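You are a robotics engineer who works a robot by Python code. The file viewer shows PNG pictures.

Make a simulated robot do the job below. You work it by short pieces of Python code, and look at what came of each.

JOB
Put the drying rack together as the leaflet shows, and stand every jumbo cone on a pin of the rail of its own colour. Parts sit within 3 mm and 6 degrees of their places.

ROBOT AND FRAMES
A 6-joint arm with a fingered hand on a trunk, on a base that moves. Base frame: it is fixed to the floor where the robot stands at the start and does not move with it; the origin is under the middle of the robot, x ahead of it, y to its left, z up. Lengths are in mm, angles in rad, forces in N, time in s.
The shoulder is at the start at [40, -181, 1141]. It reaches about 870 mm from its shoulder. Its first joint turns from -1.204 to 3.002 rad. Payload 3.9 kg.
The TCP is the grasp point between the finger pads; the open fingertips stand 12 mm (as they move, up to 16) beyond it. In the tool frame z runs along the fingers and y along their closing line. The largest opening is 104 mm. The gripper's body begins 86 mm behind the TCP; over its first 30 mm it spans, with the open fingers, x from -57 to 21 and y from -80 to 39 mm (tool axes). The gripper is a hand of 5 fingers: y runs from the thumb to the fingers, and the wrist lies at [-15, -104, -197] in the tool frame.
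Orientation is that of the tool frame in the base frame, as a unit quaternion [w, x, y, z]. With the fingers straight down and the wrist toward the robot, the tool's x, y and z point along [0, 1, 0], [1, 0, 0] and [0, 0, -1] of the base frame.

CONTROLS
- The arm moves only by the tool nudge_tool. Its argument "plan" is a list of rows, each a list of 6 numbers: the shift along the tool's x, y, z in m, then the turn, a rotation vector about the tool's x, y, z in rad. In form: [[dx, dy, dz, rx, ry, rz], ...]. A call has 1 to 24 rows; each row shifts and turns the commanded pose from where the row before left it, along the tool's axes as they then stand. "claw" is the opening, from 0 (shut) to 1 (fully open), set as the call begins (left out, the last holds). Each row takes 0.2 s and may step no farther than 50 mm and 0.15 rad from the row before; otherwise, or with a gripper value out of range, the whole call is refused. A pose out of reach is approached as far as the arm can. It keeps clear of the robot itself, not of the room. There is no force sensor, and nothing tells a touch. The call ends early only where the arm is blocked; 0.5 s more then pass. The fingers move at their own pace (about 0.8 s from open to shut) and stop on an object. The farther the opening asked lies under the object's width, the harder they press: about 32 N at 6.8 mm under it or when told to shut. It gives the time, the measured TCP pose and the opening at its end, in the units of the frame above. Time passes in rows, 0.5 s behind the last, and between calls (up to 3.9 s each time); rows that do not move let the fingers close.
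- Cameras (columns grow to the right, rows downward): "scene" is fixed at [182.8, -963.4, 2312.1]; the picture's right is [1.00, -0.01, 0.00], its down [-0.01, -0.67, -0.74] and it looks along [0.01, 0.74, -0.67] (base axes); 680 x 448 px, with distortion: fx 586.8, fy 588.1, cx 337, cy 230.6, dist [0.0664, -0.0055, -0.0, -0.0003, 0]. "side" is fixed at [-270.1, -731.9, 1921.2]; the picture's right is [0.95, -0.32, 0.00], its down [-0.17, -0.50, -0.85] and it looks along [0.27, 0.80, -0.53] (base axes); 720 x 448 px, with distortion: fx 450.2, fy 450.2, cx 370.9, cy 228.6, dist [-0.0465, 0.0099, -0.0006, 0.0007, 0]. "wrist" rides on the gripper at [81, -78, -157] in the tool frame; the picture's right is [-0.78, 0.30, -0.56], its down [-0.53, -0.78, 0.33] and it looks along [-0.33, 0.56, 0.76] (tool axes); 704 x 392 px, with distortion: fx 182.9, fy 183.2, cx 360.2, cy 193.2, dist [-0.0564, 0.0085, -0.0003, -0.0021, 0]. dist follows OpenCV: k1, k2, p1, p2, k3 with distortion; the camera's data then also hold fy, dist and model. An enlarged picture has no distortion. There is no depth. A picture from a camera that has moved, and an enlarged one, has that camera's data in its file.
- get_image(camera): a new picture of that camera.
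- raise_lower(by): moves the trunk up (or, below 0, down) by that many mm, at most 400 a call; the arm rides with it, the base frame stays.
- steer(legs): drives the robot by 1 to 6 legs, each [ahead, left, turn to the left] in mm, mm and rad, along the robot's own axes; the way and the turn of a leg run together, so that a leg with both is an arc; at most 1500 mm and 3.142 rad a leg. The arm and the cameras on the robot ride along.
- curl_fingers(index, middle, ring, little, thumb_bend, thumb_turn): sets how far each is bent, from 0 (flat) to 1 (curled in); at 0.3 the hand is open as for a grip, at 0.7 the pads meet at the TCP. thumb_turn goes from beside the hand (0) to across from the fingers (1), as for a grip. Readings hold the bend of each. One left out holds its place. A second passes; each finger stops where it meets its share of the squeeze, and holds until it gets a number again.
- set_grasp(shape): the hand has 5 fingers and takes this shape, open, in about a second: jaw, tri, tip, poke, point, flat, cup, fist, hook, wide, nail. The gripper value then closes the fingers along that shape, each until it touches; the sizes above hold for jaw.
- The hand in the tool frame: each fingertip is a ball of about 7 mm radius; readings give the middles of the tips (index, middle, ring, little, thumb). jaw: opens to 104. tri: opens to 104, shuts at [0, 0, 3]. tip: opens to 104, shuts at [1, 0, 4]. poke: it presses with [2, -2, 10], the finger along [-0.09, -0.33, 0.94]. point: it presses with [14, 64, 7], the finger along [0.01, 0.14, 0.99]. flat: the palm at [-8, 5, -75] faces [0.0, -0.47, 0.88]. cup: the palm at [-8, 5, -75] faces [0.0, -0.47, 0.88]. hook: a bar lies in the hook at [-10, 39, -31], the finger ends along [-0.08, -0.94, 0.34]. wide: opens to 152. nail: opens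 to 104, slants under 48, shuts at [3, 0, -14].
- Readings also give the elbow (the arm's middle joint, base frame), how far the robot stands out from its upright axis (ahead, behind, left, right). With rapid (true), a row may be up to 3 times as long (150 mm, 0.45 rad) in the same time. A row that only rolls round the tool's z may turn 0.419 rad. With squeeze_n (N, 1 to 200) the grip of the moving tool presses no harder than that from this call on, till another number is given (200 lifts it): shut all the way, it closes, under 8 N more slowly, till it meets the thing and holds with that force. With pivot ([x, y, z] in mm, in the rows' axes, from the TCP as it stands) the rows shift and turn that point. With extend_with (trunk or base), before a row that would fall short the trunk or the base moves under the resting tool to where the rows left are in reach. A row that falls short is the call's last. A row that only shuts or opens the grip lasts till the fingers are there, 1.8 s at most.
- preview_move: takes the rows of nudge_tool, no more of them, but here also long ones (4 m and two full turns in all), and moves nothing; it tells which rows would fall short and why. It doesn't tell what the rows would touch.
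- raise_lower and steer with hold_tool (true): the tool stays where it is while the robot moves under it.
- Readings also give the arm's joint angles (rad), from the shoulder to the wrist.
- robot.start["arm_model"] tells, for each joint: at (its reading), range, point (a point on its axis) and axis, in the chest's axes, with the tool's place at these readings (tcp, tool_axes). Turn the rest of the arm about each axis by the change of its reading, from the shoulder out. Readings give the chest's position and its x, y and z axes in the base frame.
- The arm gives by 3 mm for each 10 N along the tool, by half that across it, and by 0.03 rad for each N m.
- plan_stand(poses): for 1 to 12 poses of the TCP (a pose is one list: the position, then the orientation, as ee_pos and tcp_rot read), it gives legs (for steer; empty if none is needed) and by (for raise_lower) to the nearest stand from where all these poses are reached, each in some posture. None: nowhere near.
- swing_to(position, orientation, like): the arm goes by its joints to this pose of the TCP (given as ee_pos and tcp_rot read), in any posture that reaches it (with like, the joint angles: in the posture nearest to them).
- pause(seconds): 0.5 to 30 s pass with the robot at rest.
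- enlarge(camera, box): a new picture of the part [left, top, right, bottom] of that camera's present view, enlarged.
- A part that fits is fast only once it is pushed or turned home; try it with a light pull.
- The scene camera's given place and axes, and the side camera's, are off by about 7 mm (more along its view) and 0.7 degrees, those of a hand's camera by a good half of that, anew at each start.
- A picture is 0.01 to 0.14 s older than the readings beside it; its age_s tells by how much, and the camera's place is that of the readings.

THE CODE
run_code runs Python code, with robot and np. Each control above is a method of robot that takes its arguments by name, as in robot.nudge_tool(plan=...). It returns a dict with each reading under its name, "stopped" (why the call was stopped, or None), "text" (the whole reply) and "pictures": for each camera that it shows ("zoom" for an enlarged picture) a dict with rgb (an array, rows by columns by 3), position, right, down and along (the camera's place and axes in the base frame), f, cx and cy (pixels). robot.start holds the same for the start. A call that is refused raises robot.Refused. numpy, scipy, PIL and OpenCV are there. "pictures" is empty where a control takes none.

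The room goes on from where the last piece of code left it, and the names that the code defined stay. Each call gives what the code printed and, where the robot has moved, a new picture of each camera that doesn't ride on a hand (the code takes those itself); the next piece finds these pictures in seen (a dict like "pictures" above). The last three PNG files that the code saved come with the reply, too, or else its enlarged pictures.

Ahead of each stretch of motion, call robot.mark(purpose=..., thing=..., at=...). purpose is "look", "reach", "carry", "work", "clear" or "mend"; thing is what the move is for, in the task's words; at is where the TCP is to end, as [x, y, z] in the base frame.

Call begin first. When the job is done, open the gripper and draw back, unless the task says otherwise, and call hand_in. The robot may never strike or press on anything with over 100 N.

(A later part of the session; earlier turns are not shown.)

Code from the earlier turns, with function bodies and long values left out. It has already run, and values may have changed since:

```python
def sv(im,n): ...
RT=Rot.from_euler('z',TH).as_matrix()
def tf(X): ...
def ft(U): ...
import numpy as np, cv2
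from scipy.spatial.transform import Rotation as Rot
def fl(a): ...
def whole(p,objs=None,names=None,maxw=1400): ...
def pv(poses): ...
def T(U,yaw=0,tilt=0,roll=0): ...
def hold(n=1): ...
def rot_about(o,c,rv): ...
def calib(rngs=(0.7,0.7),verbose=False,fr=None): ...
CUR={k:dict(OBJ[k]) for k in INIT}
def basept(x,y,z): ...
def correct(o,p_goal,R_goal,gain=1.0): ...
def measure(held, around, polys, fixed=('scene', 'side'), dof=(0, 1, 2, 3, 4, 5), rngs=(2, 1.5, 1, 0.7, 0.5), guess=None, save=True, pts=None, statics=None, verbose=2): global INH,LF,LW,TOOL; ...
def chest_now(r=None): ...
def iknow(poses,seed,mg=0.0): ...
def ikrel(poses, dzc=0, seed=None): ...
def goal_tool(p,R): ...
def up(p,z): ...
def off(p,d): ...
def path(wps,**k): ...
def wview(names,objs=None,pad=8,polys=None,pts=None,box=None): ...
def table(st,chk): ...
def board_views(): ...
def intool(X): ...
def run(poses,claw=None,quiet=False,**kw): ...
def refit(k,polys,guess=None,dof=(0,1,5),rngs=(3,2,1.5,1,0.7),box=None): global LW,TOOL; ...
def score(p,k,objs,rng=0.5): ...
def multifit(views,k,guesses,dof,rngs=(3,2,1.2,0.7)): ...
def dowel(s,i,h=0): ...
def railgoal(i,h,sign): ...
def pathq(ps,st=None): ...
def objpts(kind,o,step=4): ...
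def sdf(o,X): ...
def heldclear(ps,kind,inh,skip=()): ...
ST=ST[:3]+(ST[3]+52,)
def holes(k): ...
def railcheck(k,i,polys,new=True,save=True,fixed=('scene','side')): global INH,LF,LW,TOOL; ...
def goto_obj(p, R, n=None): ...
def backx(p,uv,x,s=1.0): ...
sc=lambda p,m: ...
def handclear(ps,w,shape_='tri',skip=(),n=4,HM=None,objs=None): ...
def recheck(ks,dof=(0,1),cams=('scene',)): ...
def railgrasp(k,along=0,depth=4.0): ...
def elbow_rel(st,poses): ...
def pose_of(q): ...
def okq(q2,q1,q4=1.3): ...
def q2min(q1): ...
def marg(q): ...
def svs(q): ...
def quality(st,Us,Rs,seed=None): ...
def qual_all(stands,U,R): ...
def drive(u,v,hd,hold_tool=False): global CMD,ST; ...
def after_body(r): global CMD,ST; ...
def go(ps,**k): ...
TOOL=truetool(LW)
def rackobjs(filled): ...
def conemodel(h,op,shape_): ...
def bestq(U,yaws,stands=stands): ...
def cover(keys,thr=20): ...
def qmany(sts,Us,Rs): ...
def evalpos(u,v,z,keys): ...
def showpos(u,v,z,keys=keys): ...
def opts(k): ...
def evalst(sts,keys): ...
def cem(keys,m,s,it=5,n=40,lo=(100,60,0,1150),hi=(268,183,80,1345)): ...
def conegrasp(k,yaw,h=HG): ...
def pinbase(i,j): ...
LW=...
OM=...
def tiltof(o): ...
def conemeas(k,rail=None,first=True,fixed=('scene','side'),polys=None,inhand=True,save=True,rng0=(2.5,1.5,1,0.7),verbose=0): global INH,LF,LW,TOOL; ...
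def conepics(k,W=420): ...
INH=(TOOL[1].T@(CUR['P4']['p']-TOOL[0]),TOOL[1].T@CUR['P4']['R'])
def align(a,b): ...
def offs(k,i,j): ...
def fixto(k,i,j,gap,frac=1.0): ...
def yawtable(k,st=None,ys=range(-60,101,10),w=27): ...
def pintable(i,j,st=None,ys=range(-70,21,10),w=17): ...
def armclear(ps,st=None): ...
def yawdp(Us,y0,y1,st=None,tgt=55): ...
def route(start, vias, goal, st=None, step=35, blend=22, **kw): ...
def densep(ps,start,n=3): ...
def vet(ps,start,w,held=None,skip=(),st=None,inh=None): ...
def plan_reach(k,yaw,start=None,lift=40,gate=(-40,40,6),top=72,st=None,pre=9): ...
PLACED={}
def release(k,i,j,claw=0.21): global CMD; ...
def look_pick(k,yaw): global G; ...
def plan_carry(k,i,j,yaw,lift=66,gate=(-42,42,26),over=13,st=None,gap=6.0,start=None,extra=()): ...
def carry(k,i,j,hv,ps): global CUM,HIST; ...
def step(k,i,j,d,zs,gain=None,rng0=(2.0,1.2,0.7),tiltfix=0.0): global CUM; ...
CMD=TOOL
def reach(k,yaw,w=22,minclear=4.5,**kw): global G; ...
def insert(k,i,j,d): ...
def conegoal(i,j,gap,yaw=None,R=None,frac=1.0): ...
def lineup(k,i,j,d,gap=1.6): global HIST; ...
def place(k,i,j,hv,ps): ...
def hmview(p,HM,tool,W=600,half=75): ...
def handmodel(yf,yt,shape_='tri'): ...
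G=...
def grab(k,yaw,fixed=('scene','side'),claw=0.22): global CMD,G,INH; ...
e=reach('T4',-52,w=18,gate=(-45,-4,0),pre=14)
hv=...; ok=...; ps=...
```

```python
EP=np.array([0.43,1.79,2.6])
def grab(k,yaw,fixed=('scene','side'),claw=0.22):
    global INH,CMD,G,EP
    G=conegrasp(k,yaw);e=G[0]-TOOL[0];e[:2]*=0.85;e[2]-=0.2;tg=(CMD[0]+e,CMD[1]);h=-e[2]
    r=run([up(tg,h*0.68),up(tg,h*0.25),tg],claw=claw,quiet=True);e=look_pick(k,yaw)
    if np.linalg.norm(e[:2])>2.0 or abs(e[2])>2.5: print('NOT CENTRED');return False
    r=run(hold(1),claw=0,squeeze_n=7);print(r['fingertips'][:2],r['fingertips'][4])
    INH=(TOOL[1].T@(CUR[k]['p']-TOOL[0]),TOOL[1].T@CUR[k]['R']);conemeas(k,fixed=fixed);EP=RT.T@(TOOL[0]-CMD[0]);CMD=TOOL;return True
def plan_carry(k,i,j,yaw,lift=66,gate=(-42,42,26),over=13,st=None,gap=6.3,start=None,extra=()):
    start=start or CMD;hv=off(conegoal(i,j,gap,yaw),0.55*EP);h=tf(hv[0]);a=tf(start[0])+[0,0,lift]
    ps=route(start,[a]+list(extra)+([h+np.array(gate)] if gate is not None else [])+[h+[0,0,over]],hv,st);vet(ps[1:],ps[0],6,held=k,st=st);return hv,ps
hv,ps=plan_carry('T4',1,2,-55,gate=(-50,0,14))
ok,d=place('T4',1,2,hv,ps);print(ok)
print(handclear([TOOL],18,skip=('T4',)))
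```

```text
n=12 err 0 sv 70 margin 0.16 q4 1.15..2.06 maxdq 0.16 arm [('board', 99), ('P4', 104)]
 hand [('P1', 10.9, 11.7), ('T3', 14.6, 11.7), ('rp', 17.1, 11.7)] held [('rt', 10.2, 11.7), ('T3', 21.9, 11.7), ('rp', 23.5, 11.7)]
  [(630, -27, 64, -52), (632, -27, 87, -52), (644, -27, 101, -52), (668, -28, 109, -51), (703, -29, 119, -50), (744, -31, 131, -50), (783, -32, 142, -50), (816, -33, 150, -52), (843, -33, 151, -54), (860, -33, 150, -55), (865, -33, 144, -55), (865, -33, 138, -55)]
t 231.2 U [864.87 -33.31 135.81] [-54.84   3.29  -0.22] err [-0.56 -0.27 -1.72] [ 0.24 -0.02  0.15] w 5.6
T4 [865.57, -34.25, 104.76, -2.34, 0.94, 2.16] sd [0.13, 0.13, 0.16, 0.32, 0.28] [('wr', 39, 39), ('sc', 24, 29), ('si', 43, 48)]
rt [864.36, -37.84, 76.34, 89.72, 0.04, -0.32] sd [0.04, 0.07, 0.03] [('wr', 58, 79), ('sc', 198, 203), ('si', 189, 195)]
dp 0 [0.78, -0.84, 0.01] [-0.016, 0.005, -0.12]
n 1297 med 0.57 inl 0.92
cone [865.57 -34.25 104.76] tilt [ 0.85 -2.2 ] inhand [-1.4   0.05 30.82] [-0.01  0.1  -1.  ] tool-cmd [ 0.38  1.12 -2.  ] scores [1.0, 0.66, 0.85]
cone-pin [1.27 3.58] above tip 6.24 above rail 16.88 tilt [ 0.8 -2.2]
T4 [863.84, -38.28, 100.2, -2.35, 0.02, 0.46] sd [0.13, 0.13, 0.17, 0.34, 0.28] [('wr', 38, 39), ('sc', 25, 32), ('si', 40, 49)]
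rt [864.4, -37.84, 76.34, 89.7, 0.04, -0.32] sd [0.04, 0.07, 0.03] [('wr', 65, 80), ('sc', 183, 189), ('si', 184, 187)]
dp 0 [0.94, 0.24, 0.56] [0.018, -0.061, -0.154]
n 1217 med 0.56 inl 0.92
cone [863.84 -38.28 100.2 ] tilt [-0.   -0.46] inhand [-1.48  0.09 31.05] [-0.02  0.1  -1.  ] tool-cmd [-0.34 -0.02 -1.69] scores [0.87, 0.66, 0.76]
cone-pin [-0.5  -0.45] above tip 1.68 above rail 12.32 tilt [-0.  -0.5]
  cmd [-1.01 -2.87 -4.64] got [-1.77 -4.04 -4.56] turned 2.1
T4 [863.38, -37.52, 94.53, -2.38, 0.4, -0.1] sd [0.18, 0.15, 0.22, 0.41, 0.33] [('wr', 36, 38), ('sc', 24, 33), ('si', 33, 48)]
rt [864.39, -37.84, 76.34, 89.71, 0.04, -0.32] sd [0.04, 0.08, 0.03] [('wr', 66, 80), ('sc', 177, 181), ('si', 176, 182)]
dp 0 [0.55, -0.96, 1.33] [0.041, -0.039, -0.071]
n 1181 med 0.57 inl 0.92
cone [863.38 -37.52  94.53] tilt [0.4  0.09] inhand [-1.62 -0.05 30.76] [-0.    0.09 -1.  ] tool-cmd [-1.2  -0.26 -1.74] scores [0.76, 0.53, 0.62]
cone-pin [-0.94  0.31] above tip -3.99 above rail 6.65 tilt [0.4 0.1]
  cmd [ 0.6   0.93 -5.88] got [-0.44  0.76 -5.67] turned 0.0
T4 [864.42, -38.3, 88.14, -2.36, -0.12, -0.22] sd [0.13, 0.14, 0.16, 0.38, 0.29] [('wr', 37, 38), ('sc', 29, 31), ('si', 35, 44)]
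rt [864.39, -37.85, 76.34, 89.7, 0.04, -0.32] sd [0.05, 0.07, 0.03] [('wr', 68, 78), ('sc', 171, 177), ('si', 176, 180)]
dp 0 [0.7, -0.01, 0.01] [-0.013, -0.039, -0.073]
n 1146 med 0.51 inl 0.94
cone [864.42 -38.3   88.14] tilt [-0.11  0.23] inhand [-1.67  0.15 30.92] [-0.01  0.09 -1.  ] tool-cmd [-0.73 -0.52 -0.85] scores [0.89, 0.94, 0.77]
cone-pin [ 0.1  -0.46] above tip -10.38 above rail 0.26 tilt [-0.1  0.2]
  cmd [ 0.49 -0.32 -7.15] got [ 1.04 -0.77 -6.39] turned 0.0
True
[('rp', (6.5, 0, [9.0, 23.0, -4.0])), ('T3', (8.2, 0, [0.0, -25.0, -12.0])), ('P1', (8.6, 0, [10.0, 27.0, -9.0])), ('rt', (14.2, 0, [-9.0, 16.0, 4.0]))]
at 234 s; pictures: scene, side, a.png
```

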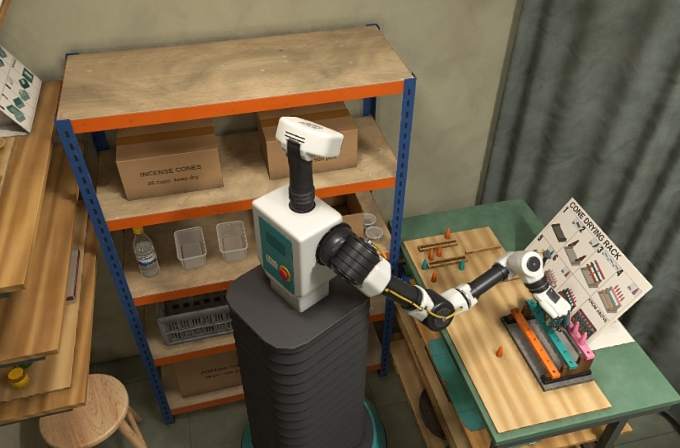

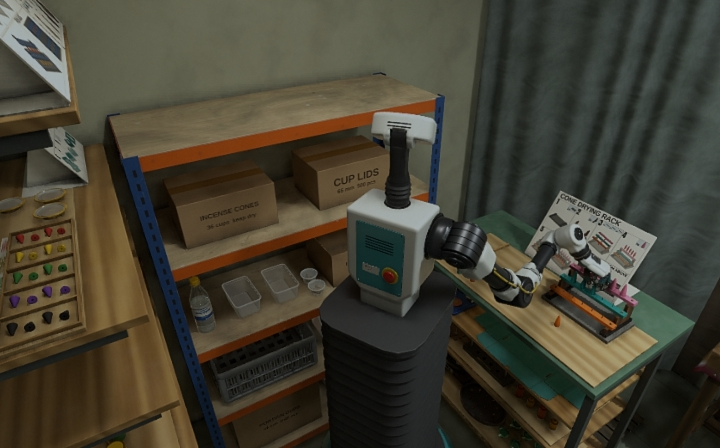

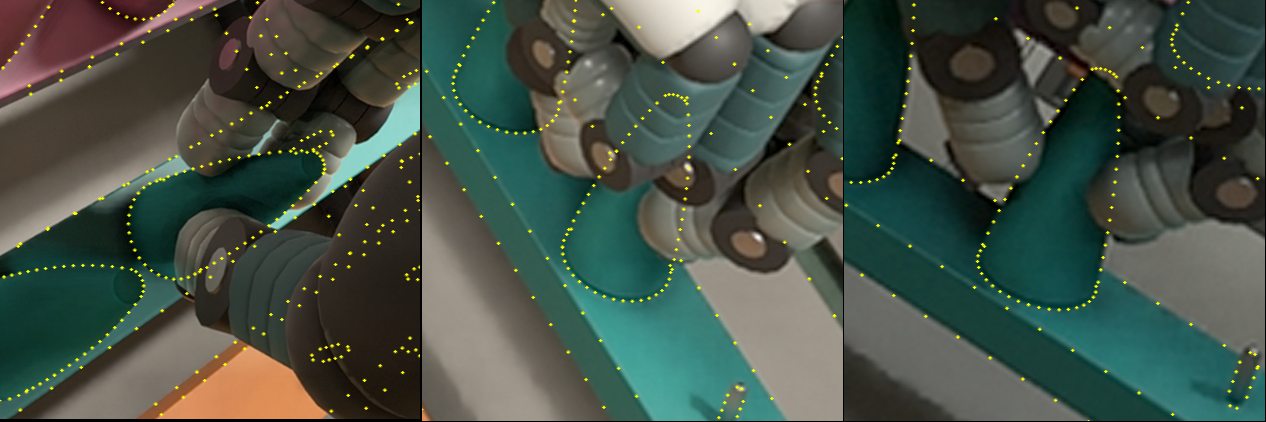

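```python
def plan_carry(k,i,j,yaw,lift=66,gate=(-42,42,26),over=13,st=None,gap=6.3,start=None,extra=()):
    start=start or CMD;hv=off(conegoal(i,j,gap,yaw),np.array([0.15,0.15,0.7])*EP);h=tf(hv[0]);a=tf(start[0])+[0,0,lift]
    ps=route(start,[a]+list(extra)+([h+np.array(gate)] if gate is not None else [])+[h+[0,0,over]],hv,st);vet(ps[1:],ps[0],6,held=k,st=st);return hv,ps
d=release('T4',1,2,claw=0.175)
print({k:round(score(LW,k,CUR),2) for k in PLACED})
e=reach('T2',55,w=18,gate=(-38,32,8),pre=14)
if np.linalg.norm(e[:2])<4.5:
    ok=grab('T2',55,fixed=('scene',))
    if ok: hv,ps=plan_carry('T2',1,3,-55,gate=(-50,40,20));print(pv(ps))
```

```text
T4 [864.04, -38.03, 87.85, -2.36, 0.16, -0.15] sd [0.13, 0.15, 0.16, 0.4, 0.32] [('wr', 37, 46), ('sc', 30, 34), ('si', 53, 59)]
rt [864.39, -37.84, 76.34, 89.7, 0.04, -0.32] sd [0.04, 0.07, 0.03] [('wr', 67, 76), ('sc', 172, 177), ('si', 179, 183)]
dp 0 [0.46, 0.11, 0.25] [-0.005, -0.024, -0.064]
n 1154 med 0.52 inl 0.94
cone [864.04 -38.03  87.85] tilt [0.16 0.14] inhand [-1.76 -0.24 30.85] [-0.01  0.09 -1.  ] tool-cmd [-0.8  -0.52 -1.17] scores [0.72, 0.85, 0.86]
cone-pin [-0.28 -0.2 ] above tip -10.66 above rail -0.03 tilt [0.2 0.1]
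{'P4': 0.88, 'P2': 0.89, 'P1': 0.79, 'P5': 0.87, 'P3': 0.94, 'T5': 0.89, 'T3': 0.84, 'T4': 0.72}
n=21 err 0 sv 89 margin 0.12 q4 1.18..1.67 maxdq 0.13 arm [('P4', 113), ('P2', 114)]
 hand [('T4', 4.8, 0.0), ('T2', 5.5, 20.7), ('P1', 11.0, 0.0)] 
  [(864, -35, 148, -55), (857, -28, 158, -53), (840, -14, 164, -48), (825, 5, 165, -43), (820, 29, 161, -36), (814, 57, 156, -28), (809, 84, 151, -20), (803, 111, 146, -13), (798, 138, 141, -5), (792, 165, 136, 3), (787, 193, 131, 11), (781, 220, 127, 18), (776, 247, 122, 26), (770, 274, 117, 34), (765, 301, 112, 41), (760, 324, 108, 48), (757, 341, 104, 53), (755, 348, 90, 55), (755, 349, 69, 55), (755, 349, 52, 55), (755, 349, 45, 55)]
t 240.5 U [755.71 345.15  42.11] [54.86  2.83 -0.15] err [ 0.79 -4.02 -3.32] [-0.22 -0.02 -0.15] w 18.1
T2 [756.19, 350.12, 0.0, 0.0, 0.0, 0.0] sd [0.12, 0.07] [('wr', 61, 61)]
n 61 med 0.33 inl 1.0
tool [755.11 346.23  42.36] [54.86  3.   -0.24] vs cmd [ 0.19 -2.94 -3.07]
moved [-0.07  0.09  0.  ] score 0.92 tool-G [ 0.26 -3.03 10.93]
T2 [756.18, 350.14, 0.0, 0.0, 0.0, 0.0] sd [0.12, 0.07] [('wr', 55, 61)]
n 58 med 0.29 inl 0.95
tool [755.43 348.28  32.55] [54.85  3.02 -0.32] vs cmd [ 0.73 -3.46 -1.74]
moved [-0.01  0.02  0.  ] score 0.89 tool-G [ 0.59 -0.99  1.13]
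t 242.6 U [757.76 348.68  31.91] [54.75  2.97 -0.23] err [ 3.05 -3.06 -2.39] [-0.16 -0.17 -0.27] w 5.4
[[9.9, 10.4, 3.8], [-9.3, 8.1, 3.9]] [-0.3, -10.2, 2.8]
T2 [755.49, 351.05, 0.21, -0.02, 1.21, 0.36] sd [0.21, 0.16, 0.39, 0.31, 0.45] [('wr', 36, 37), ('sc', 28, 28)]
n 65 med 0.28 inl 0.98
cone [755.49 351.05   0.21] tilt [ 1.21 -0.36] inhand [ 1.71  0.64 32.01] [-0.03  0.06 -1.  ] tool-cmd [ 0.71 -3.46 -2.15] scores [0.97, 1.0]
n=21 err 0 sv 85 margin 0.11 q4 1.19..1.68 maxdq 0.14 arm [('P1', 105), ('P2', 105)]
 hand [('P5', 14.9, 20.7), ('T4', 17.5, 20.7), ('rp', 19.5, 20.7)] held [('rt', 8.5, 20.7), ('hB', 15.2, 0.0), ('T4', 16.2, 18.0)]
  [(755, 348, 66, 55), (756, 347, 89, 55), (757, 337, 100, 52), (760, 318, 103, 46), (764, 293, 106, 39), (767, 266, 110, 32), (771, 239, 114, 24), (775, 213, 118, 16), (779, 186, 122, 9), (783, 159, 126, 1), (787, 133, 130, -7), (791, 106, 134, -14), (795, 79, 138, -22), (799, 49, 143, -29), (804, 13, 148, -37), (809, -19, 153, -42), (821, -43, 154, -47), (842, -61, 151, -51), (857, -73, 149, -54), (862, -77, 142, -55), (862, -77, 135, -55)]
every row is in reach
fingertips at the last pose, as now bent (base frame): [[871.0, 120.0, 939.0], [858.0, 108.0, 939.0], [834.0, 110.0, 1001.0], [826.0, 103.0, 1007.0], [850.0, 127.0, 939.0]]
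at 243 s; pictures: scene, side, b.png, a.png
```

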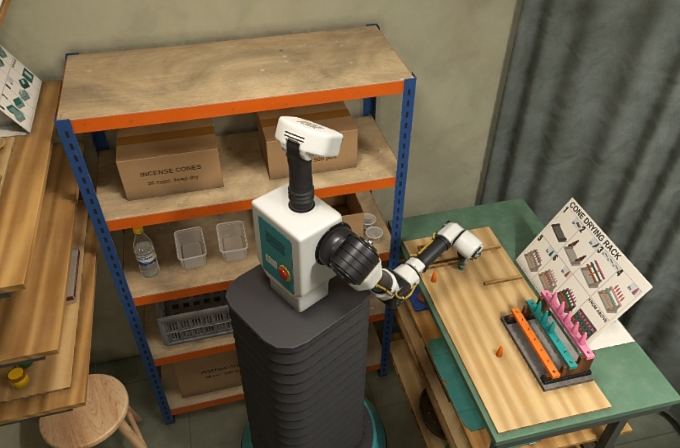

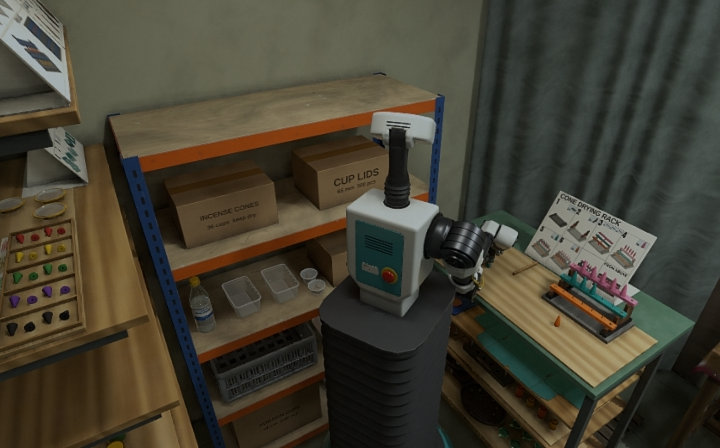

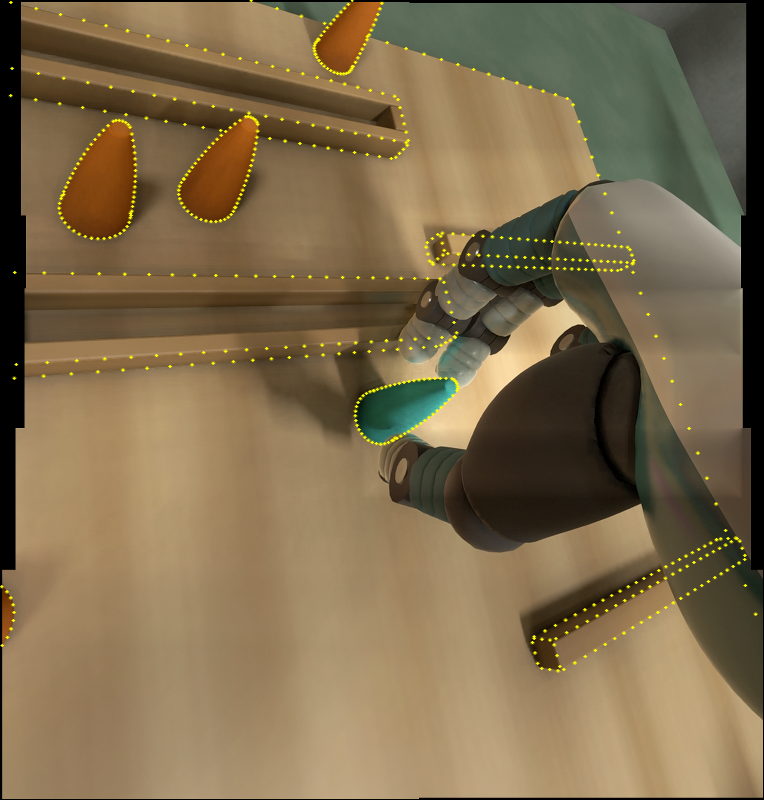

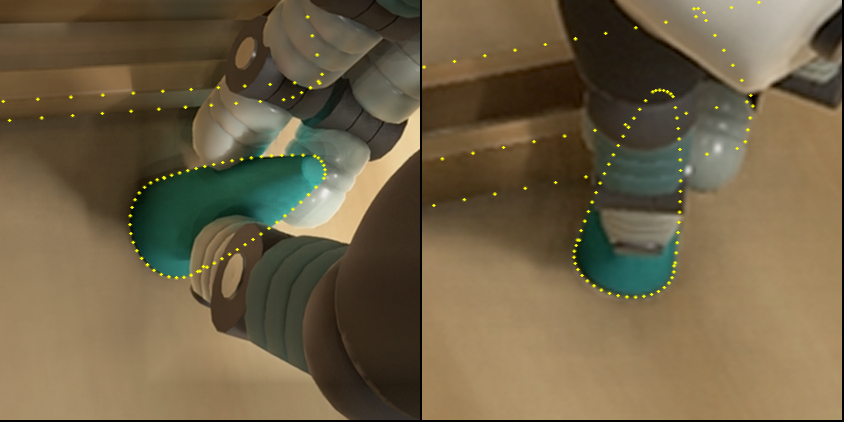

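```python
def plan_carry(k,i,j,yaw,lift=66,gate=(-42,42,26),over=13,st=None,gap=6.3,start=None,extra=()):
    start=start or CMD;hv=off(conegoal(i,j,gap,yaw),np.array([0.25,0.25,0.7 if EP[2]>0 else 0.2])*EP);h=tf(hv[0]);a=tf(start[0])+[0,0,lift]
    ps=route(start,[a]+list(extra)+([h+np.array(gate)] if gate is not None else [])+[h+[0,0,over]],hv,st);vet(ps[1:],ps[0],6,held=k,st=st);return hv,ps
hv,ps=plan_carry('T2',1,3,-55,gate=(-50,40,20))
ok,d=place('T2',1,3,hv,ps);print(ok)
print(handclear([TOOL],18,skip=('T2',)))
kk=['T1','pl14','O1','O2','O3','O4','O5','pl00','pl02','pl04']
sts=[(ST[0],ST[1],h,ST[3]) for h in (35,36,37,38,39,40)]
B,Y=evalst(sts,kk)
for s,b,y in zip(sts,B,Y): print(np.round(s),' '.join(f"{k}:{bb:.0f}@{yy}" for k,bb,yy in zip(kk,b,y)))
```

```text
n=20 err 0 sv 85 margin 0.11 q4 1.19..1.69 maxdq 0.14 arm [('P1', 105), ('P2', 106)]
 hand [('P5', 15.1, 19.7), ('T4', 18.1, 19.7), ('rp', 19.9, 19.7)] held [('rt', 8.8, 19.7), ('hB', 15.6, 0.0), ('T4', 16.5, 17.0)]
  [(755, 348, 67, 55), (756, 346, 90, 55), (757, 335, 100, 51), (760, 315, 103, 45), (764, 288, 107, 38), (768, 261, 111, 30), (772, 233, 116, 22), (776, 206, 120, 14), (780, 177, 124, 6), (785, 146, 129, -1), (790, 112, 134, -9), (795, 76, 139, -17), (800, 41, 145, -25), (805, 7, 150, -33), (809, -21, 154, -39), (821, -44, 155, -45), (841, -60, 152, -50), (856, -73, 150, -54), (862, -77, 143, -55), (862, -77, 136, -55)]
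t 247.2 U [863.6  -75.71 137.71] [-54.66   3.38  -1.14] err [1.82 1.55 1.35] [-0.05  0.32  0.28] w 4.3
T2 [864.12, -74.64, 105.22, -109.56, 2.38, -1.8] sd [0.12, 0.12, 0.16, 0.34, 0.29] [('wr', 37, 38), ('sc', 25, 30), ('si', 38, 40)]
rt [864.39, -37.84, 76.34, 89.69, 0.04, -0.32] sd [0.05, 0.08, 0.04] [('wr', 50, 67), ('sc', 176, 183), ('si', 155, 159)]
dp 0 [0.17, -0.7, 0.51] [-0.066, -0.013, -0.138]
n 1172 med 0.55 inl 0.92
cone [864.12 -74.64 105.22] tilt [ 0.9  -2.84] inhand [ 1.88 -0.01 32.06] [-0.04  0.11 -0.99] tool-cmd [0.34 3.45 0.91] scores [0.97, 0.7, 0.85]
cone-pin [0.01 3.17] above tip 6.67 above rail 17.31 tilt [ 0.9 -2.8]
T2 [864.92, -76.84, 99.65, -109.51, 0.62, -0.11] sd [0.12, 0.13, 0.16, 0.33, 0.28] [('wr', 38, 38), ('sc', 25, 31), ('si', 33, 46)]
rt [864.4, -37.83, 76.34, 89.68, 0.04, -0.32] sd [0.05, 0.09, 0.04] [('wr', 65, 67), ('sc', 165, 169), ('si', 156, 159)]
dp 0 [-0.32, 0.33, 0.23] [-0.012, 0.024, -0.111]
n 1125 med 0.53 inl 0.93
cone [864.92 -76.84  99.65] tilt [-0.1  -0.63] inhand [ 1.94 -0.08 32.02] [-0.04  0.11 -0.99] tool-cmd [1.05 3.56 0.39] scores [1.0, 0.71, 0.72]
cone-pin [0.81 0.97] above tip 1.11 above rail 11.74 tilt [-0.1 -0.6]
  cmd [-0.01 -2.53 -5.07] got [ 0.8  -2.2  -5.57] turned 2.7
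T2 [865.1, -76.87, 94.0, -109.51, 0.83, -0.01] sd [0.13, 0.13, 0.18, 0.35, 0.29] [('wr', 38, 38), ('sc', 20, 30), ('si', 29, 46)]
rt [864.4, -37.85, 76.34, 89.69, 0.04, -0.32] sd [0.05, 0.09, 0.04] [('wr', 62, 70), ('sc', 156, 161), ('si', 147, 148)]
dp 0 [-0.04, -0.1, 1.64] [0.018, 0.001, -0.014]
n 1098 med 0.56 inl 0.92
cone [865.1  -76.87  94.  ] tilt [-0.27 -0.79] inhand [ 1.96 -0.05 32.21] [-0.04  0.11 -0.99] tool-cmd [1.83 3.83 0.23] scores [1.0, 0.57, 0.57]
cone-pin [0.98 0.95] above tip -4.54 above rail 6.1 tilt [-0.3 -0.8]
  cmd [-0.65 -0.27 -5.31] got [ 0.17 -0.02 -5.65] turned 0.0
T2 [863.76, -77.62, 88.02, -109.48, 0.55, -0.08] sd [0.12, 0.14, 0.16, 0.38, 0.29] [('wr', 37, 38), ('sc', 29, 29), ('si', 33, 36)]
rt [864.4, -37.85, 76.34, 89.69, 0.04, -0.32] sd [0.04, 0.09, 0.04] [('wr', 65, 66), ('sc', 150, 152), ('si', 142, 143)]
dp 0 [0.22, 0.65, 0.68] [0.091, -0.009, -0.031]
n 1057 med 0.54 inl 0.95
cone [863.76 -77.62  88.02] tilt [-0.11 -0.55] inhand [ 1.94 -0.07 31.94] [-0.04  0.11 -0.99] tool-cmd [1.11 3.78 0.56] scores [0.95, 0.79, 0.92]
cone-pin [-0.35  0.2 ] above tip -10.53 above rail 0.11 tilt [-0.1 -0.5]
  cmd [-0.59 -0.74 -6.6 ] got [-1.33 -0.75 -5.99] turned 0.0
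True
[('rp', (9.8, 0, [9.0, 23.0, -4.0])), ('T4', (10.1, 0, [0.0, -25.0, -12.0])), ('P5', (11.4, 0, [10.0, 29.0, -17.0])), ('rt', (14.4, 0, [8.0, 16.0, 4.0]))]
[ 161.  176.   35. 1288.] T1:48@90 pl14:59@-55 O1:84@90 O2:83@90 O3:89@90 O4:70@-60 O5:30@45 pl00:94@-55 pl02:73@-55 pl04:48@-55
[ 161.  176.   36. 1288.] T1:61@90 pl14:55@-55 O1:96@90 O2:94@75 O3:88@90 O4:67@-60 O5:37@45 pl00:91@-55 pl02:69@-55 pl04:42@-55
[ 161.  176.   37. 1288.] T1:74@90 pl14:50@-55 O1:102@90 O2:101@75 O3:87@90 O4:63@-60 O5:43@45 pl00:89@-55 pl02:65@-55 pl04:36@-55
[ 161.  176.   38. 1288.] T1:87@90 pl14:45@-55 O1:102@90 O2:101@75 O3:86@90 O4:59@-60 O5:48@45 pl00:86@-55 pl02:61@-55 pl04:27@-55
[ 161.  176.   39. 1288.] T1:93@90 pl14:40@-55 O1:103@90 O2:102@75 O3:85@90 O4:55@-60 O5:53@45 pl00:83@-55 pl02:57@-55 pl04:12@-55
[ 161.  176.   40. 1288.] T1:92@90 pl14:33@-55 O1:103@90 O2:102@75 O3:83@90 O4:50@-60 O5:57@45 pl00:79@-55 pl02:52@-55 pl04:-12@-55
at 250 s; pictures: scene, side, a.png
```

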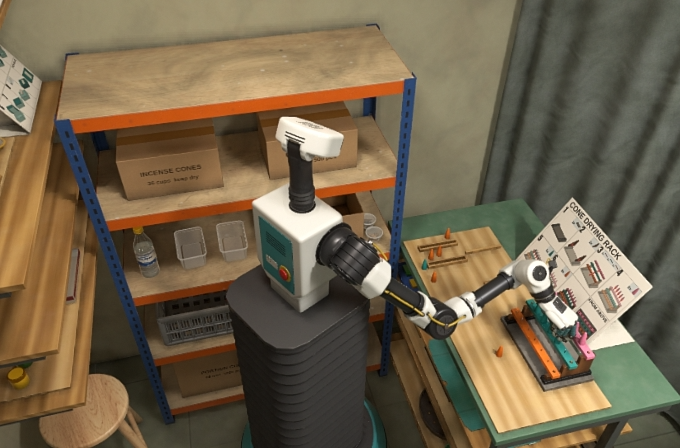

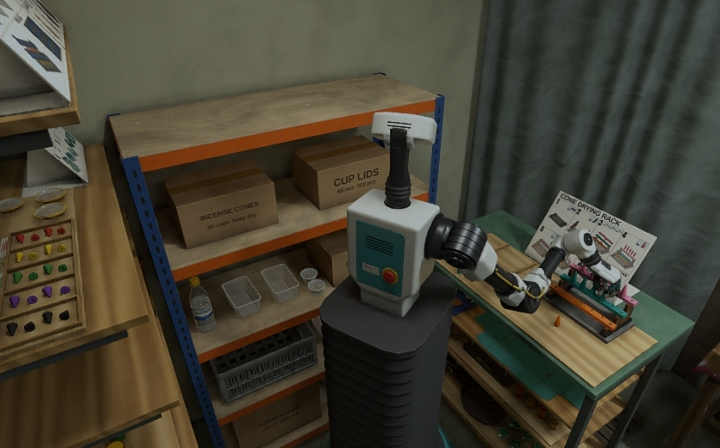

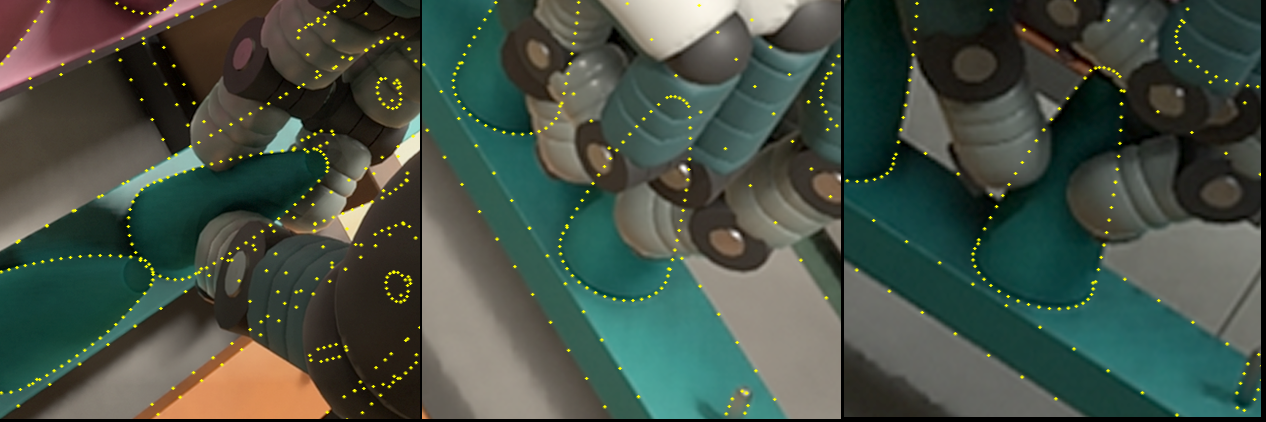

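```python
d=release('T2',1,3,claw=0.2)
print({k:round(score(LW,k,CUR),2) for k in PLACED})
a=tf(CMD[0]);ps=route(CMD,[a+[0,0,42],a+[-38,26,44],[775,-10,158]],T([765,0,157],-28,3,0))
vet(ps[1:],ps[0],21)
robot.mark(purpose='reach',thing='teal cone',at=fl(conegrasp('T1',85)[0]))
r=go(ps)
sw=[];c0=ft([ST[0],ST[1],0])
for a_ in np.linspace(0,10,6):
    Rz=Rot.from_euler('z',a_,degrees=True).as_matrix();sw.append((c0+Rz@(CMD[0]-c0),Rz@CMD[1]))
hc=handclear(sw,21);print(hc)
if hc[0][1][0]>15:
    r=after_body(robot.steer(legs=[[0,0,float(np.radians(36.6-ST[2]))]]))
    refit('ro',OM);CMD=TOOL;sv(whole(LW,CUR,maxw=900),'b.png')
    for k in ('T1','O1','O2','O3','O4','O5'): yawtable(k,w=22,ys=range(30,111,8) if k!='O4' else range(-70,0,10))
    pintable(1,4,w=18,ys=range(-65,-44,5));pintable(0,4,w=18,ys=range(-65,-44,5))
```

```text
T2 [863.46, -77.79, 87.8, -109.48, 0.04, -0.14] sd [0.13, 0.14, 0.17, 0.4, 0.33] [('wr', 35, 45), ('sc', 30, 31), ('si', 54, 59)]
rt [864.41, -37.85, 76.34, 89.68, 0.04, -0.32] sd [0.04, 0.09, 0.04] [('wr', 65, 67), ('sc', 148, 153), ('si', 139, 140)]
dp 0 [0.22, 0.95, 0.82] [0.07, 0.02, -0.019]
n 1068 med 0.51 inl 0.95
cone [863.46 -77.79  87.8 ] tilt [ 0.12 -0.08] inhand [ 1.91 -0.11 32.26] [-0.03  0.1  -0.99] tool-cmd [0.86 3.63 0.67] scores [0.71, 0.9, 0.83]
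cone-pin [-0.66  0.02] above tip -10.75 above rail -0.11 tilt [ 0.1 -0.1]
{'P4': 0, 'P2': 0.87, 'P1': 0.87, 'P5': 0.9, 'P3': 0.82, 'T5': 0.55, 'T3': 0.9, 'T4': 0.97, 'T2': 0.71}
n=9 err 0 sv 75 margin 0.32 q4 1.21..1.87 maxdq 0.15 arm [('P2', 113), ('P1', 115)]
 hand [('T2', 6.2, 0.0), ('P5', 13.9, 0.0), ('T4', 14.3, 0.0)] 
  [(861, -76, 148, -55), (855, -72, 158, -54), (841, -62, 163, -50), (820, -47, 163, -45), (802, -32, 161, -39), (788, -20, 160, -33), (778, -12, 158, -29), (769, -4, 157, -28), (765, 0, 157, -28)]
t 254.9 U [764.9   -0.48 155.61] [-28.2    3.23  -0.31] err [-0.1  -0.48 -1.39] [-0.38 -0.06 -0.21] w 20.9
[('T5', (53.7, 3, [-10.0, 33.0, -5.0])), ('T3', (60.9, 2, [-10.0, 33.0, -5.0])), ('T4', (70.9, 0, [-10.0, 33.0, -5.0])), ('rt', (73.0, 4, [8.0, 20.0, 10.0]))]
t 256.1 stand [ 159.   178.1   36.5 1287.9] U [785.08  97.09 155.62] [-19.31   3.16  -0.4 ] q [0.239, 0.438, 0.0, 1.873, -0.141, -1.691, 0.918] None []
ro [818.76, -37.83, 46.34, -90.49, 0.09, 0.05] sd [0.2, 0.11, 0.13] [('wr', 97, 103)]
n 103 med 0.46 inl 0.94
tool [784.82  96.33 155.36] [-19.37   3.25  -0.44] vs cmd [-0.25 -0.77 -0.26]
T1 30:-200/6 38:-176/6 46:-145/6 54:-103/6 62:-59/6 70:-16/6 78:25/7 86:60/8 94:88/8 102:96/9 110:100/10
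O1 30:-140/-10 38:-113/-7 46:-82/-3 54:-47/1 62:-10/4 70:27/5 78:62/5 86:93/4 94:98/4 102:90/4 110:79/5
O2 30:-66/-3 38:-41/1 46:-12/5 54:19/8 62:53/9 70:85/9 78:98/9 86:90/10 94:80/9 102:67/9 110:52/8
O3 30:-138/35 38:-99/34 46:-56/32 54:-10/29 62:37/27 70:80/25 78:81/24 86:83/25 94:85/21 102:89/18 110:92/17
O4 -70:-6/46 -60:56/43 -50:51/40 -40:41/39 -30:27/38 -20:-12/37 -10:-45/34
O5 30:34/14 38:38/12 46:39/10 54:32/8 62:15/7 70:-19/6 78:-50/5 86:-50/4 94:-50/4 102:-50/5 110:-50/5
pin 1 4 -65:57/5 -60:54/7 -55:51/7 -50:46/6 -45:41/6
pin 0 4 -65:46/9 -60:41/8 -55:35/7 -50:26/6 -45:6/5
at 256 s; pictures: scene, side, a.png, b.png
```

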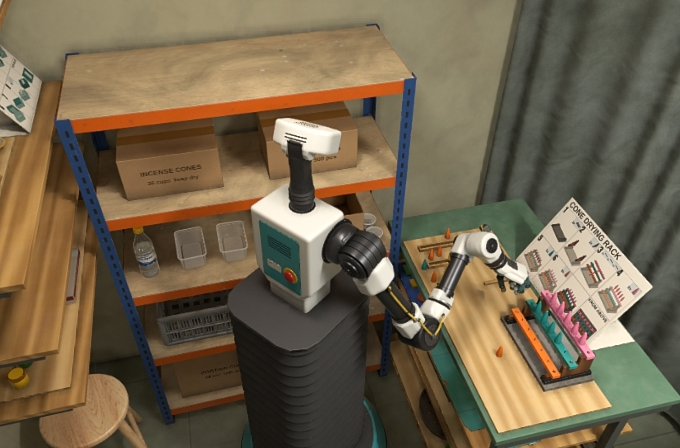

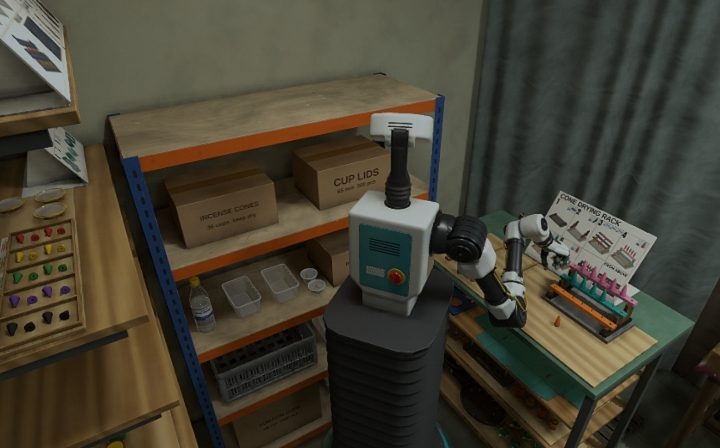

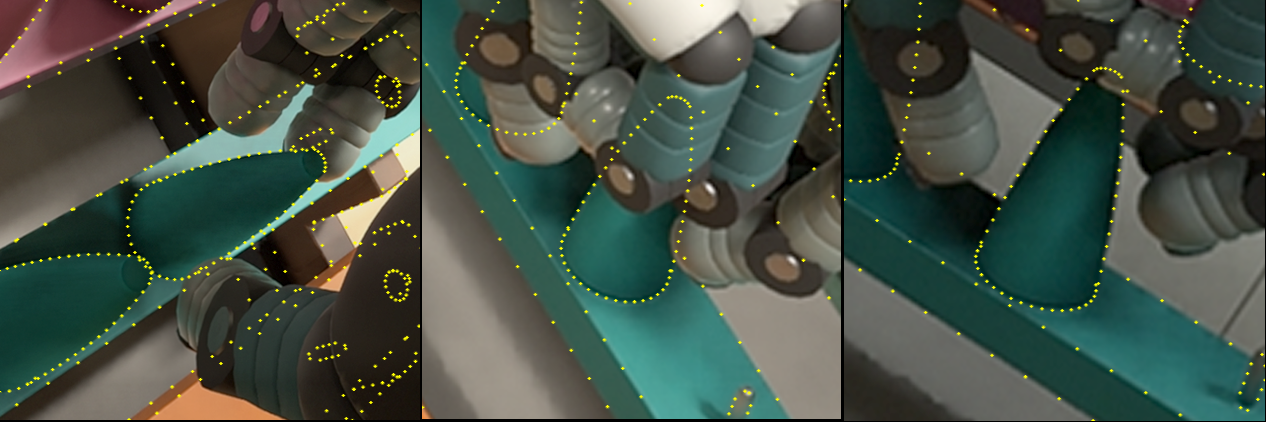

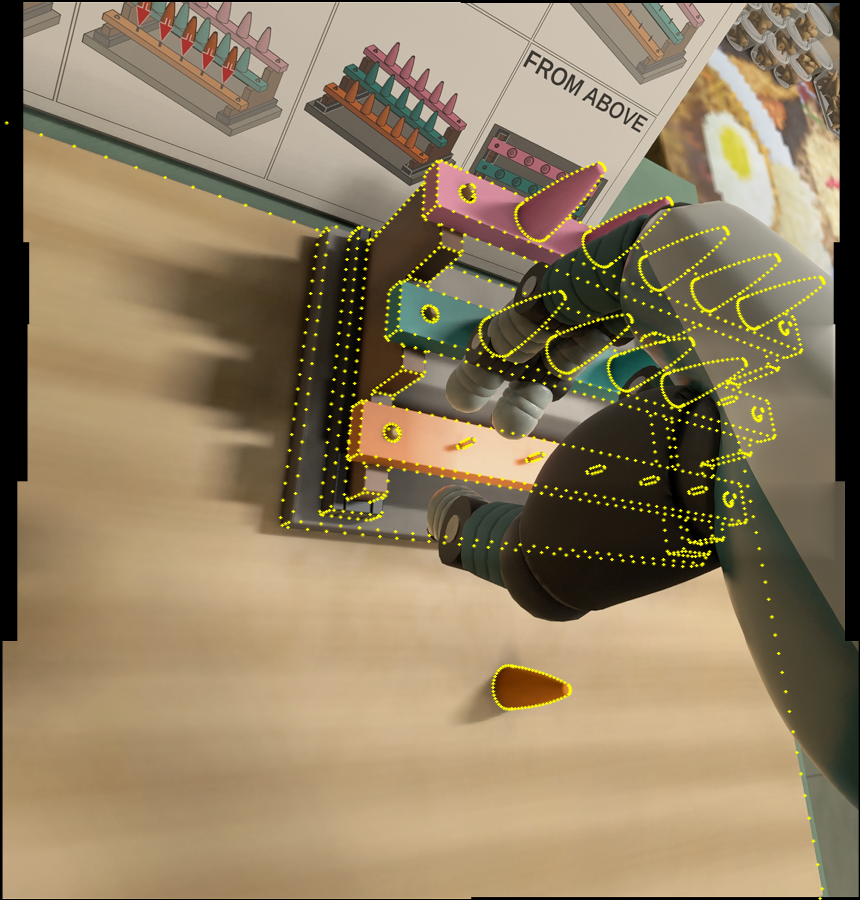

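```python
e=reach('T1',90,w=21,lift=0,gate=None,pre=17,top=78)
if np.linalg.norm(e[:2])<5:
    ok=grab('T1',90,fixed=('scene',),claw=None)
    if ok: hv,ps=plan_carry('T1',1,4,-57,lift=70,gate=(-52,40,20));print(pv(ps))
```

```text
n=19 err 0 sv 76 margin 0.11 q4 1.68..2.03 maxdq 0.13 arm [('O3', 98), ('board', 103)]
 hand [('T1', 7.5, 18.7), ('hB', 23.9, 18.7), ('O1', 25.5, 18.7)] 
  [(776, 113, 153, -14), (766, 130, 150, -8), (755, 151, 147, 0), (743, 172, 143, 8), (732, 193, 140, 15), (720, 214, 136, 23), (709, 235, 133, 31), (698, 255, 130, 39), (687, 274, 127, 46), (677, 293, 124, 54), (667, 311, 121, 62), (656, 330, 118, 69), (646, 348, 115, 77), (637, 365, 112, 83), (630, 377, 109, 88), (627, 382, 94, 90), (627, 383, 71, 90), (627, 383, 55, 90), (627, 383, 48, 90)]
t 260.5 U [627.5  381.93  49.71] [90.21  3.   -0.  ] err [ 0.25 -0.59  1.28] [-0.   -0.    0.21] w 20.9
T1 [627.94, 384.02, 0.0, 0.0, 0.0, 0.0] sd [0.09, 0.09] [('wr', 59, 61)]
n 61 med 0.25 inl 0.97
tool [627.72 381.64  50.07] [90.3   3.02 -0.13] vs cmd [ 0.47 -0.88  1.64]
moved [0.09 0.01 0.  ] score 0.93 tool-G [ 0.38 -0.9  18.64]
T1 [628.02, 383.94, 0.0, 0.0, 0.0, 0.0] sd [0.1, 0.11] [('wr', 52, 57)]
n 56 med 0.37 inl 0.93
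tool [628.   381.99  30.04] [90.27  3.06 -0.16] vs cmd [ 1.08 -1.3   0.45]
moved [ 0.09 -0.08  0.  ] score 0.86 tool-G [ 0.58 -0.47 -1.39]
t 262.6 U [628.11 381.48  29.01] [90.21  3.   -0.  ] err [ 1.19 -1.8  -0.58] [-0.   -0.    0.21] w 5.0
[[9.4, 7.8, 4.7], [-8.8, 10.0, 5.2]] [-0.4, -11.6, 3.0]
T1 [629.27, 383.82, 0.2, -0.02, -0.65, 0.08] sd [1.06, 1.27, 2.99, 0.93, 1.07] [('wr', 37, 38)]
n 38 med 0.27 inl 0.97
cone [629.27 383.82   0.2 ] tilt [-0.65 -0.08] inhand [-1.3   0.41 30.25] [ 0.01  0.05 -1.  ] tool-cmd [ 0.94 -1.51  0.8 ] scores [0.97, 0]
n=25 err 0 sv 46 margin 0.11 q4 1.34..2.10 maxdq 0.16 arm [('board', 102), ('P1', 103)]
 hand [('P3', 13.1, 24.7), ('T2', 14.9, 24.7), ('rp', 17.7, 24.7)] held [('hB', 7.1, 0.0), ('rt', 9.7, 24.7), ('T2', 16.5, 21.7)]
  [(628, 382, 66, 90), (628, 380, 91, 90), (632, 372, 101, 87), (639, 354, 104, 82), (649, 329, 107, 74), (659, 303, 110, 66), (670, 278, 113, 58), (680, 253, 116, 50), (689, 230, 119, 42), (698, 207, 121, 34), (707, 185, 124, 27), (716, 163, 127, 19), (726, 138, 130, 11), (736, 113, 133, 3), (747, 88, 136, -5), (757, 62, 139, -13), (767, 36, 142, -21), (778, 10, 145, -29), (789, -18, 149, -37), (802, -49, 152, -44), (818, -78, 154, -50), (842, -98, 152, -54), (858, -111, 149, -56), (864, -115, 143, -57), (864, -115, 136, -57)]
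every row is in reach
fingertips at the last pose, as now bent (base frame): [[878.0, 82.0, 938.0], [867.0, 68.0, 938.0], [841.0, 71.0, 1000.0], [833.0, 64.0, 1006.0], [858.0, 89.0, 938.0]]
at 263 s; pictures: scene, side, b.png, a.png
```

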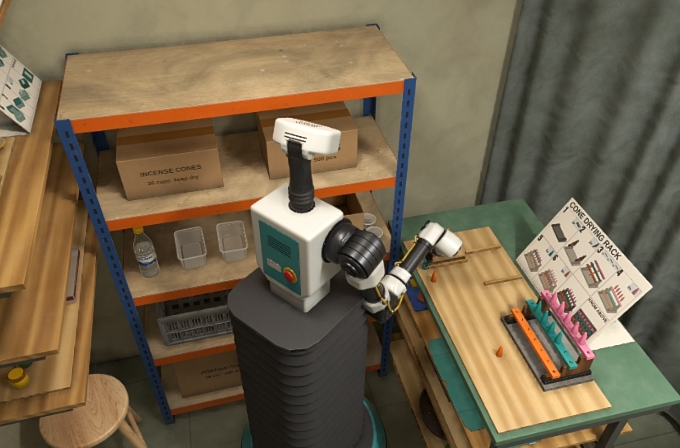

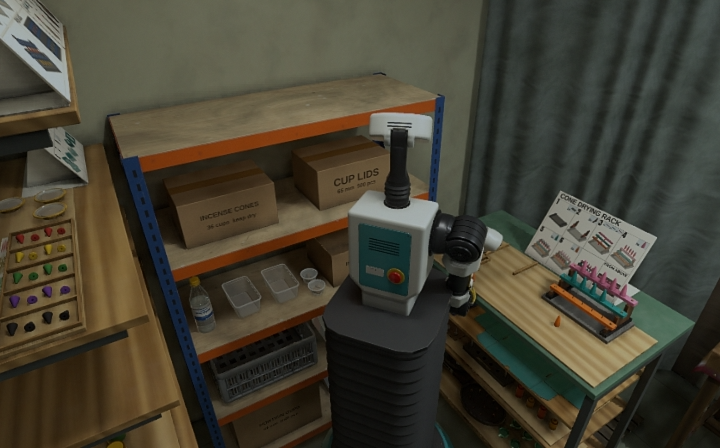

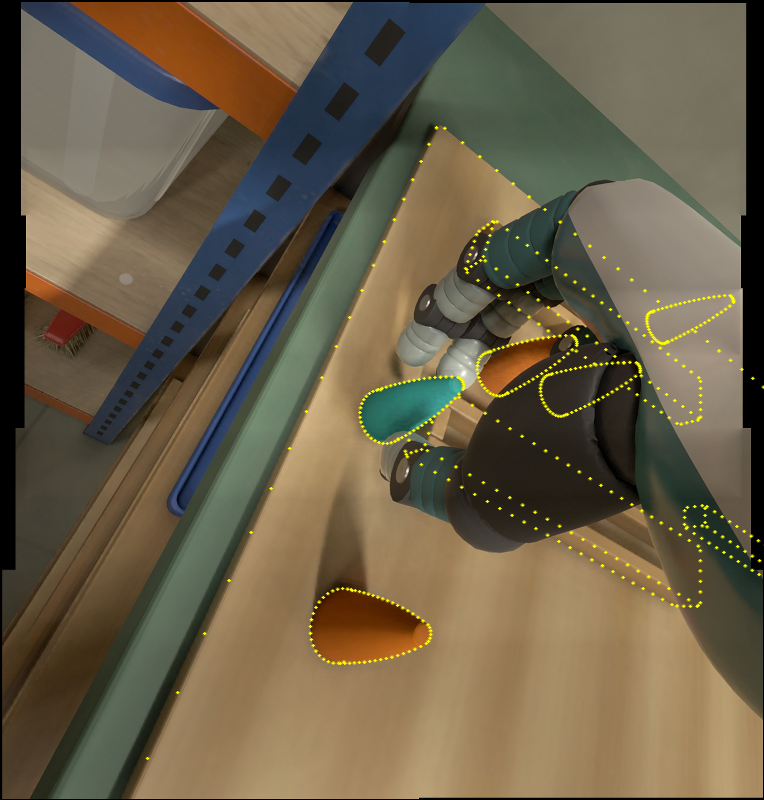

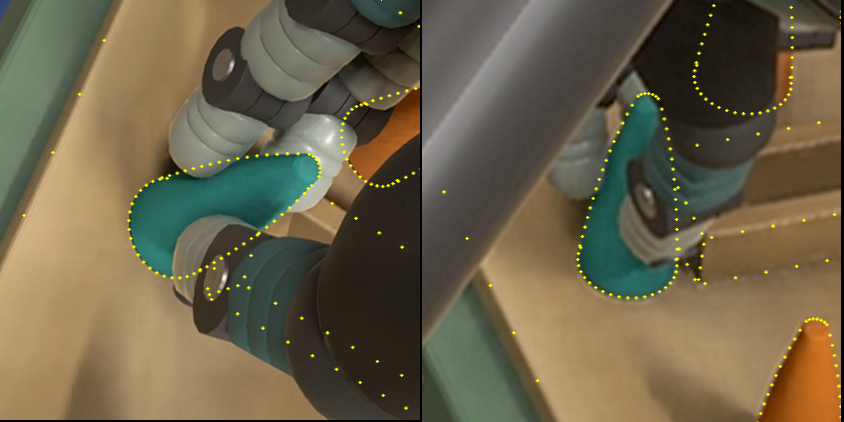

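```python
_route=route
def route(start,vias,goal,st=None,**kw):
    kw.setdefault('wmax',0.147);return _route(start,vias,goal,st,**kw)
hv,ps=plan_carry('T1',1,4,-57,lift=70,gate=(-52,40,20))
ok,d=place('T1',1,4,hv,ps);print(ok)
print(handclear([TOOL],18,skip=('T1',)))
```

```text
n=25 err 0 sv 46 margin 0.11 q4 1.34..2.10 maxdq 0.15 arm [('board', 102), ('P1', 103)]
 hand [('P3', 13.1, 24.7), ('T2', 14.9, 24.7), ('rp', 17.7, 24.7)] held [('hB', 6.1, 0.0), ('rt', 9.7, 24.7), ('T2', 16.6, 21.7)]
  [(628, 382, 64, 90), (628, 381, 89, 90), (631, 373, 101, 88), (638, 356, 103, 82), (648, 332, 106, 75), (658, 306, 110, 67), (669, 280, 113, 59), (679, 255, 116, 51), (689, 231, 119, 43), (698, 208, 121, 35), (707, 186, 124, 27), (716, 162, 127, 19), (726, 138, 130, 10), (737, 112, 133, 2), (747, 86, 136, -6), (758, 60, 139, -14), (768, 33, 142, -22), (779, 6, 146, -30), (791, -22, 149, -38), (803, -54, 153, -45), (821, -81, 154, -51), (844, -100, 151, -55), (859, -112, 149, -56), (864, -115, 142, -57), (864, -115, 136, -57)]
t 268.8 U [ 861.46 -115.24  134.01] [-57.18   3.34  -0.92] err [-2.76  0.23 -1.59] [-0.17  0.43 -0.23] w 2.3
T1 [861.25, -115.76, 103.51, -147.38, -2.59, -0.5] sd [0.13, 0.13, 0.15, 0.3, 0.27] [('wr', 35, 37), ('sc', 22, 30), ('si', 39, 46)]
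rt [864.35, -37.85, 76.34, 89.71, 0.04, -0.32] sd [0.05, 0.1, 0.05] [('wr', 62, 64), ('sc', 126, 127), ('si', 105, 107)]
dp 0 [-0.09, -0.47, 1.27] [-0.004, 0.035, -0.172]
n 1095 med 0.58 inl 0.91
cone [ 861.25 -115.76  103.51] tilt [2.45 0.97] inhand [-1.39 -0.19 30.86] [ 0.03  0.07 -1.  ] tool-cmd [-2.14  2.1  -1.3 ] scores [0.95, 0.57, 0.85]
cone-pin [-2.62  2.03] above tip 4.93 above rail 15.57 tilt [2.5 1. ]
T1 [863.35, -118.24, 99.86, -147.38, 0.01, -0.2] sd [0.13, 0.13, 0.19, 0.33, 0.27] [('wr', 37, 38), ('sc', 23, 28), ('si', 37, 46)]
rt [864.37, -37.89, 76.34, 89.68, 0.04, -0.32] sd [0.06, 0.11, 0.05] [('wr', 55, 69), ('sc', 114, 115), ('si', 98, 99)]
dp 0 [1.13, -0.4, -0.79] [0.041, 0.035, -0.075]
n 1017 med 0.57 inl 0.92
cone [ 863.35 -118.24   99.86] tilt [ 0.1  -0.18] inhand [-1.36 -0.19 30.95] [ 0.02  0.07 -1.  ] tool-cmd [-2.23  1.16 -1.52] scores [0.97, 0.54, 0.72]
cone-pin [-0.51 -0.41] above tip 1.28 above rail 11.92 tilt [ 0.1 -0.2]
  cmd [ 2.1  -1.63 -3.33] got [ 2.12 -2.44 -3.65] turned 2.4
T1 [863.58, -117.01, 94.44, -147.38, -0.03, -0.72] sd [0.14, 0.14, 0.18, 0.38, 0.31] [('wr', 38, 38), ('sc', 22, 26), ('si', 36, 42)]
rt [864.37, -37.9, 76.34, 89.68, 0.04, -0.32] sd [0.06, 0.11, 0.05] [('wr', 59, 68), ('sc', 110, 111), ('si', 94, 97)]
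dp 0 [0.31, 0.27, -0.64] [-0.1, 0.065, -0.11]
n 992 med 0.6 inl 0.92
cone [ 863.58 -117.01   94.44] tilt [ 0.42 -0.59] inhand [-1.   -0.31 30.78] [ 0.02  0.08 -1.  ] tool-cmd [-2.19  1.42 -1.63] scores [0.97, 0.85, 0.64]
cone-pin [-0.27  0.83] above tip -4.14 above rail 6.5 tilt [ 0.4 -0.6]
  cmd [-0.01  0.65 -5.48] got [ 0.23  1.24 -5.42] turned 0.0
T1 [864.08, -117.74, 88.05, -147.39, 0.52, -0.93] sd [0.12, 0.13, 0.17, 0.38, 0.28] [('wr', 37, 38), ('sc', 29, 30), ('si', 31, 37)]
rt [864.37, -37.91, 76.34, 89.68, 0.04, -0.32] sd [0.06, 0.11, 0.05] [('wr', 55, 69), ('sc', 106, 107), ('si', 93, 93)]
dp 0 [-0.05, -0.33, 0.92] [-0.014, 0.106, -0.182]
n 965 med 0.55 inl 0.93
cone [ 864.08 -117.74   88.05] tilt [ 0.07 -1.06] inhand [-1.02 -0.13 31.26] [ 0.01  0.08 -1.  ] tool-cmd [-2.12  1.43 -0.56] scores [0.95, 0.9, 0.81]
cone-pin [0.23 0.12] above tip -10.53 above rail 0.11 tilt [ 0.1 -1.1]
  cmd [ 0.31 -0.54 -7.  ] got [ 0.5  -0.72 -6.39] turned 0.0
True
[('T2', (8.2, 0, [0.0, -25.0, -12.0])), ('rp', (8.3, 0, [9.0, 23.0, -4.0])), ('P3', (11.8, 0, [10.0, 27.0, -9.0])), ('rt', (14.5, 0, [0.0, -17.0, 4.0]))]
at 272 s; pictures: scene, side, a.png
```

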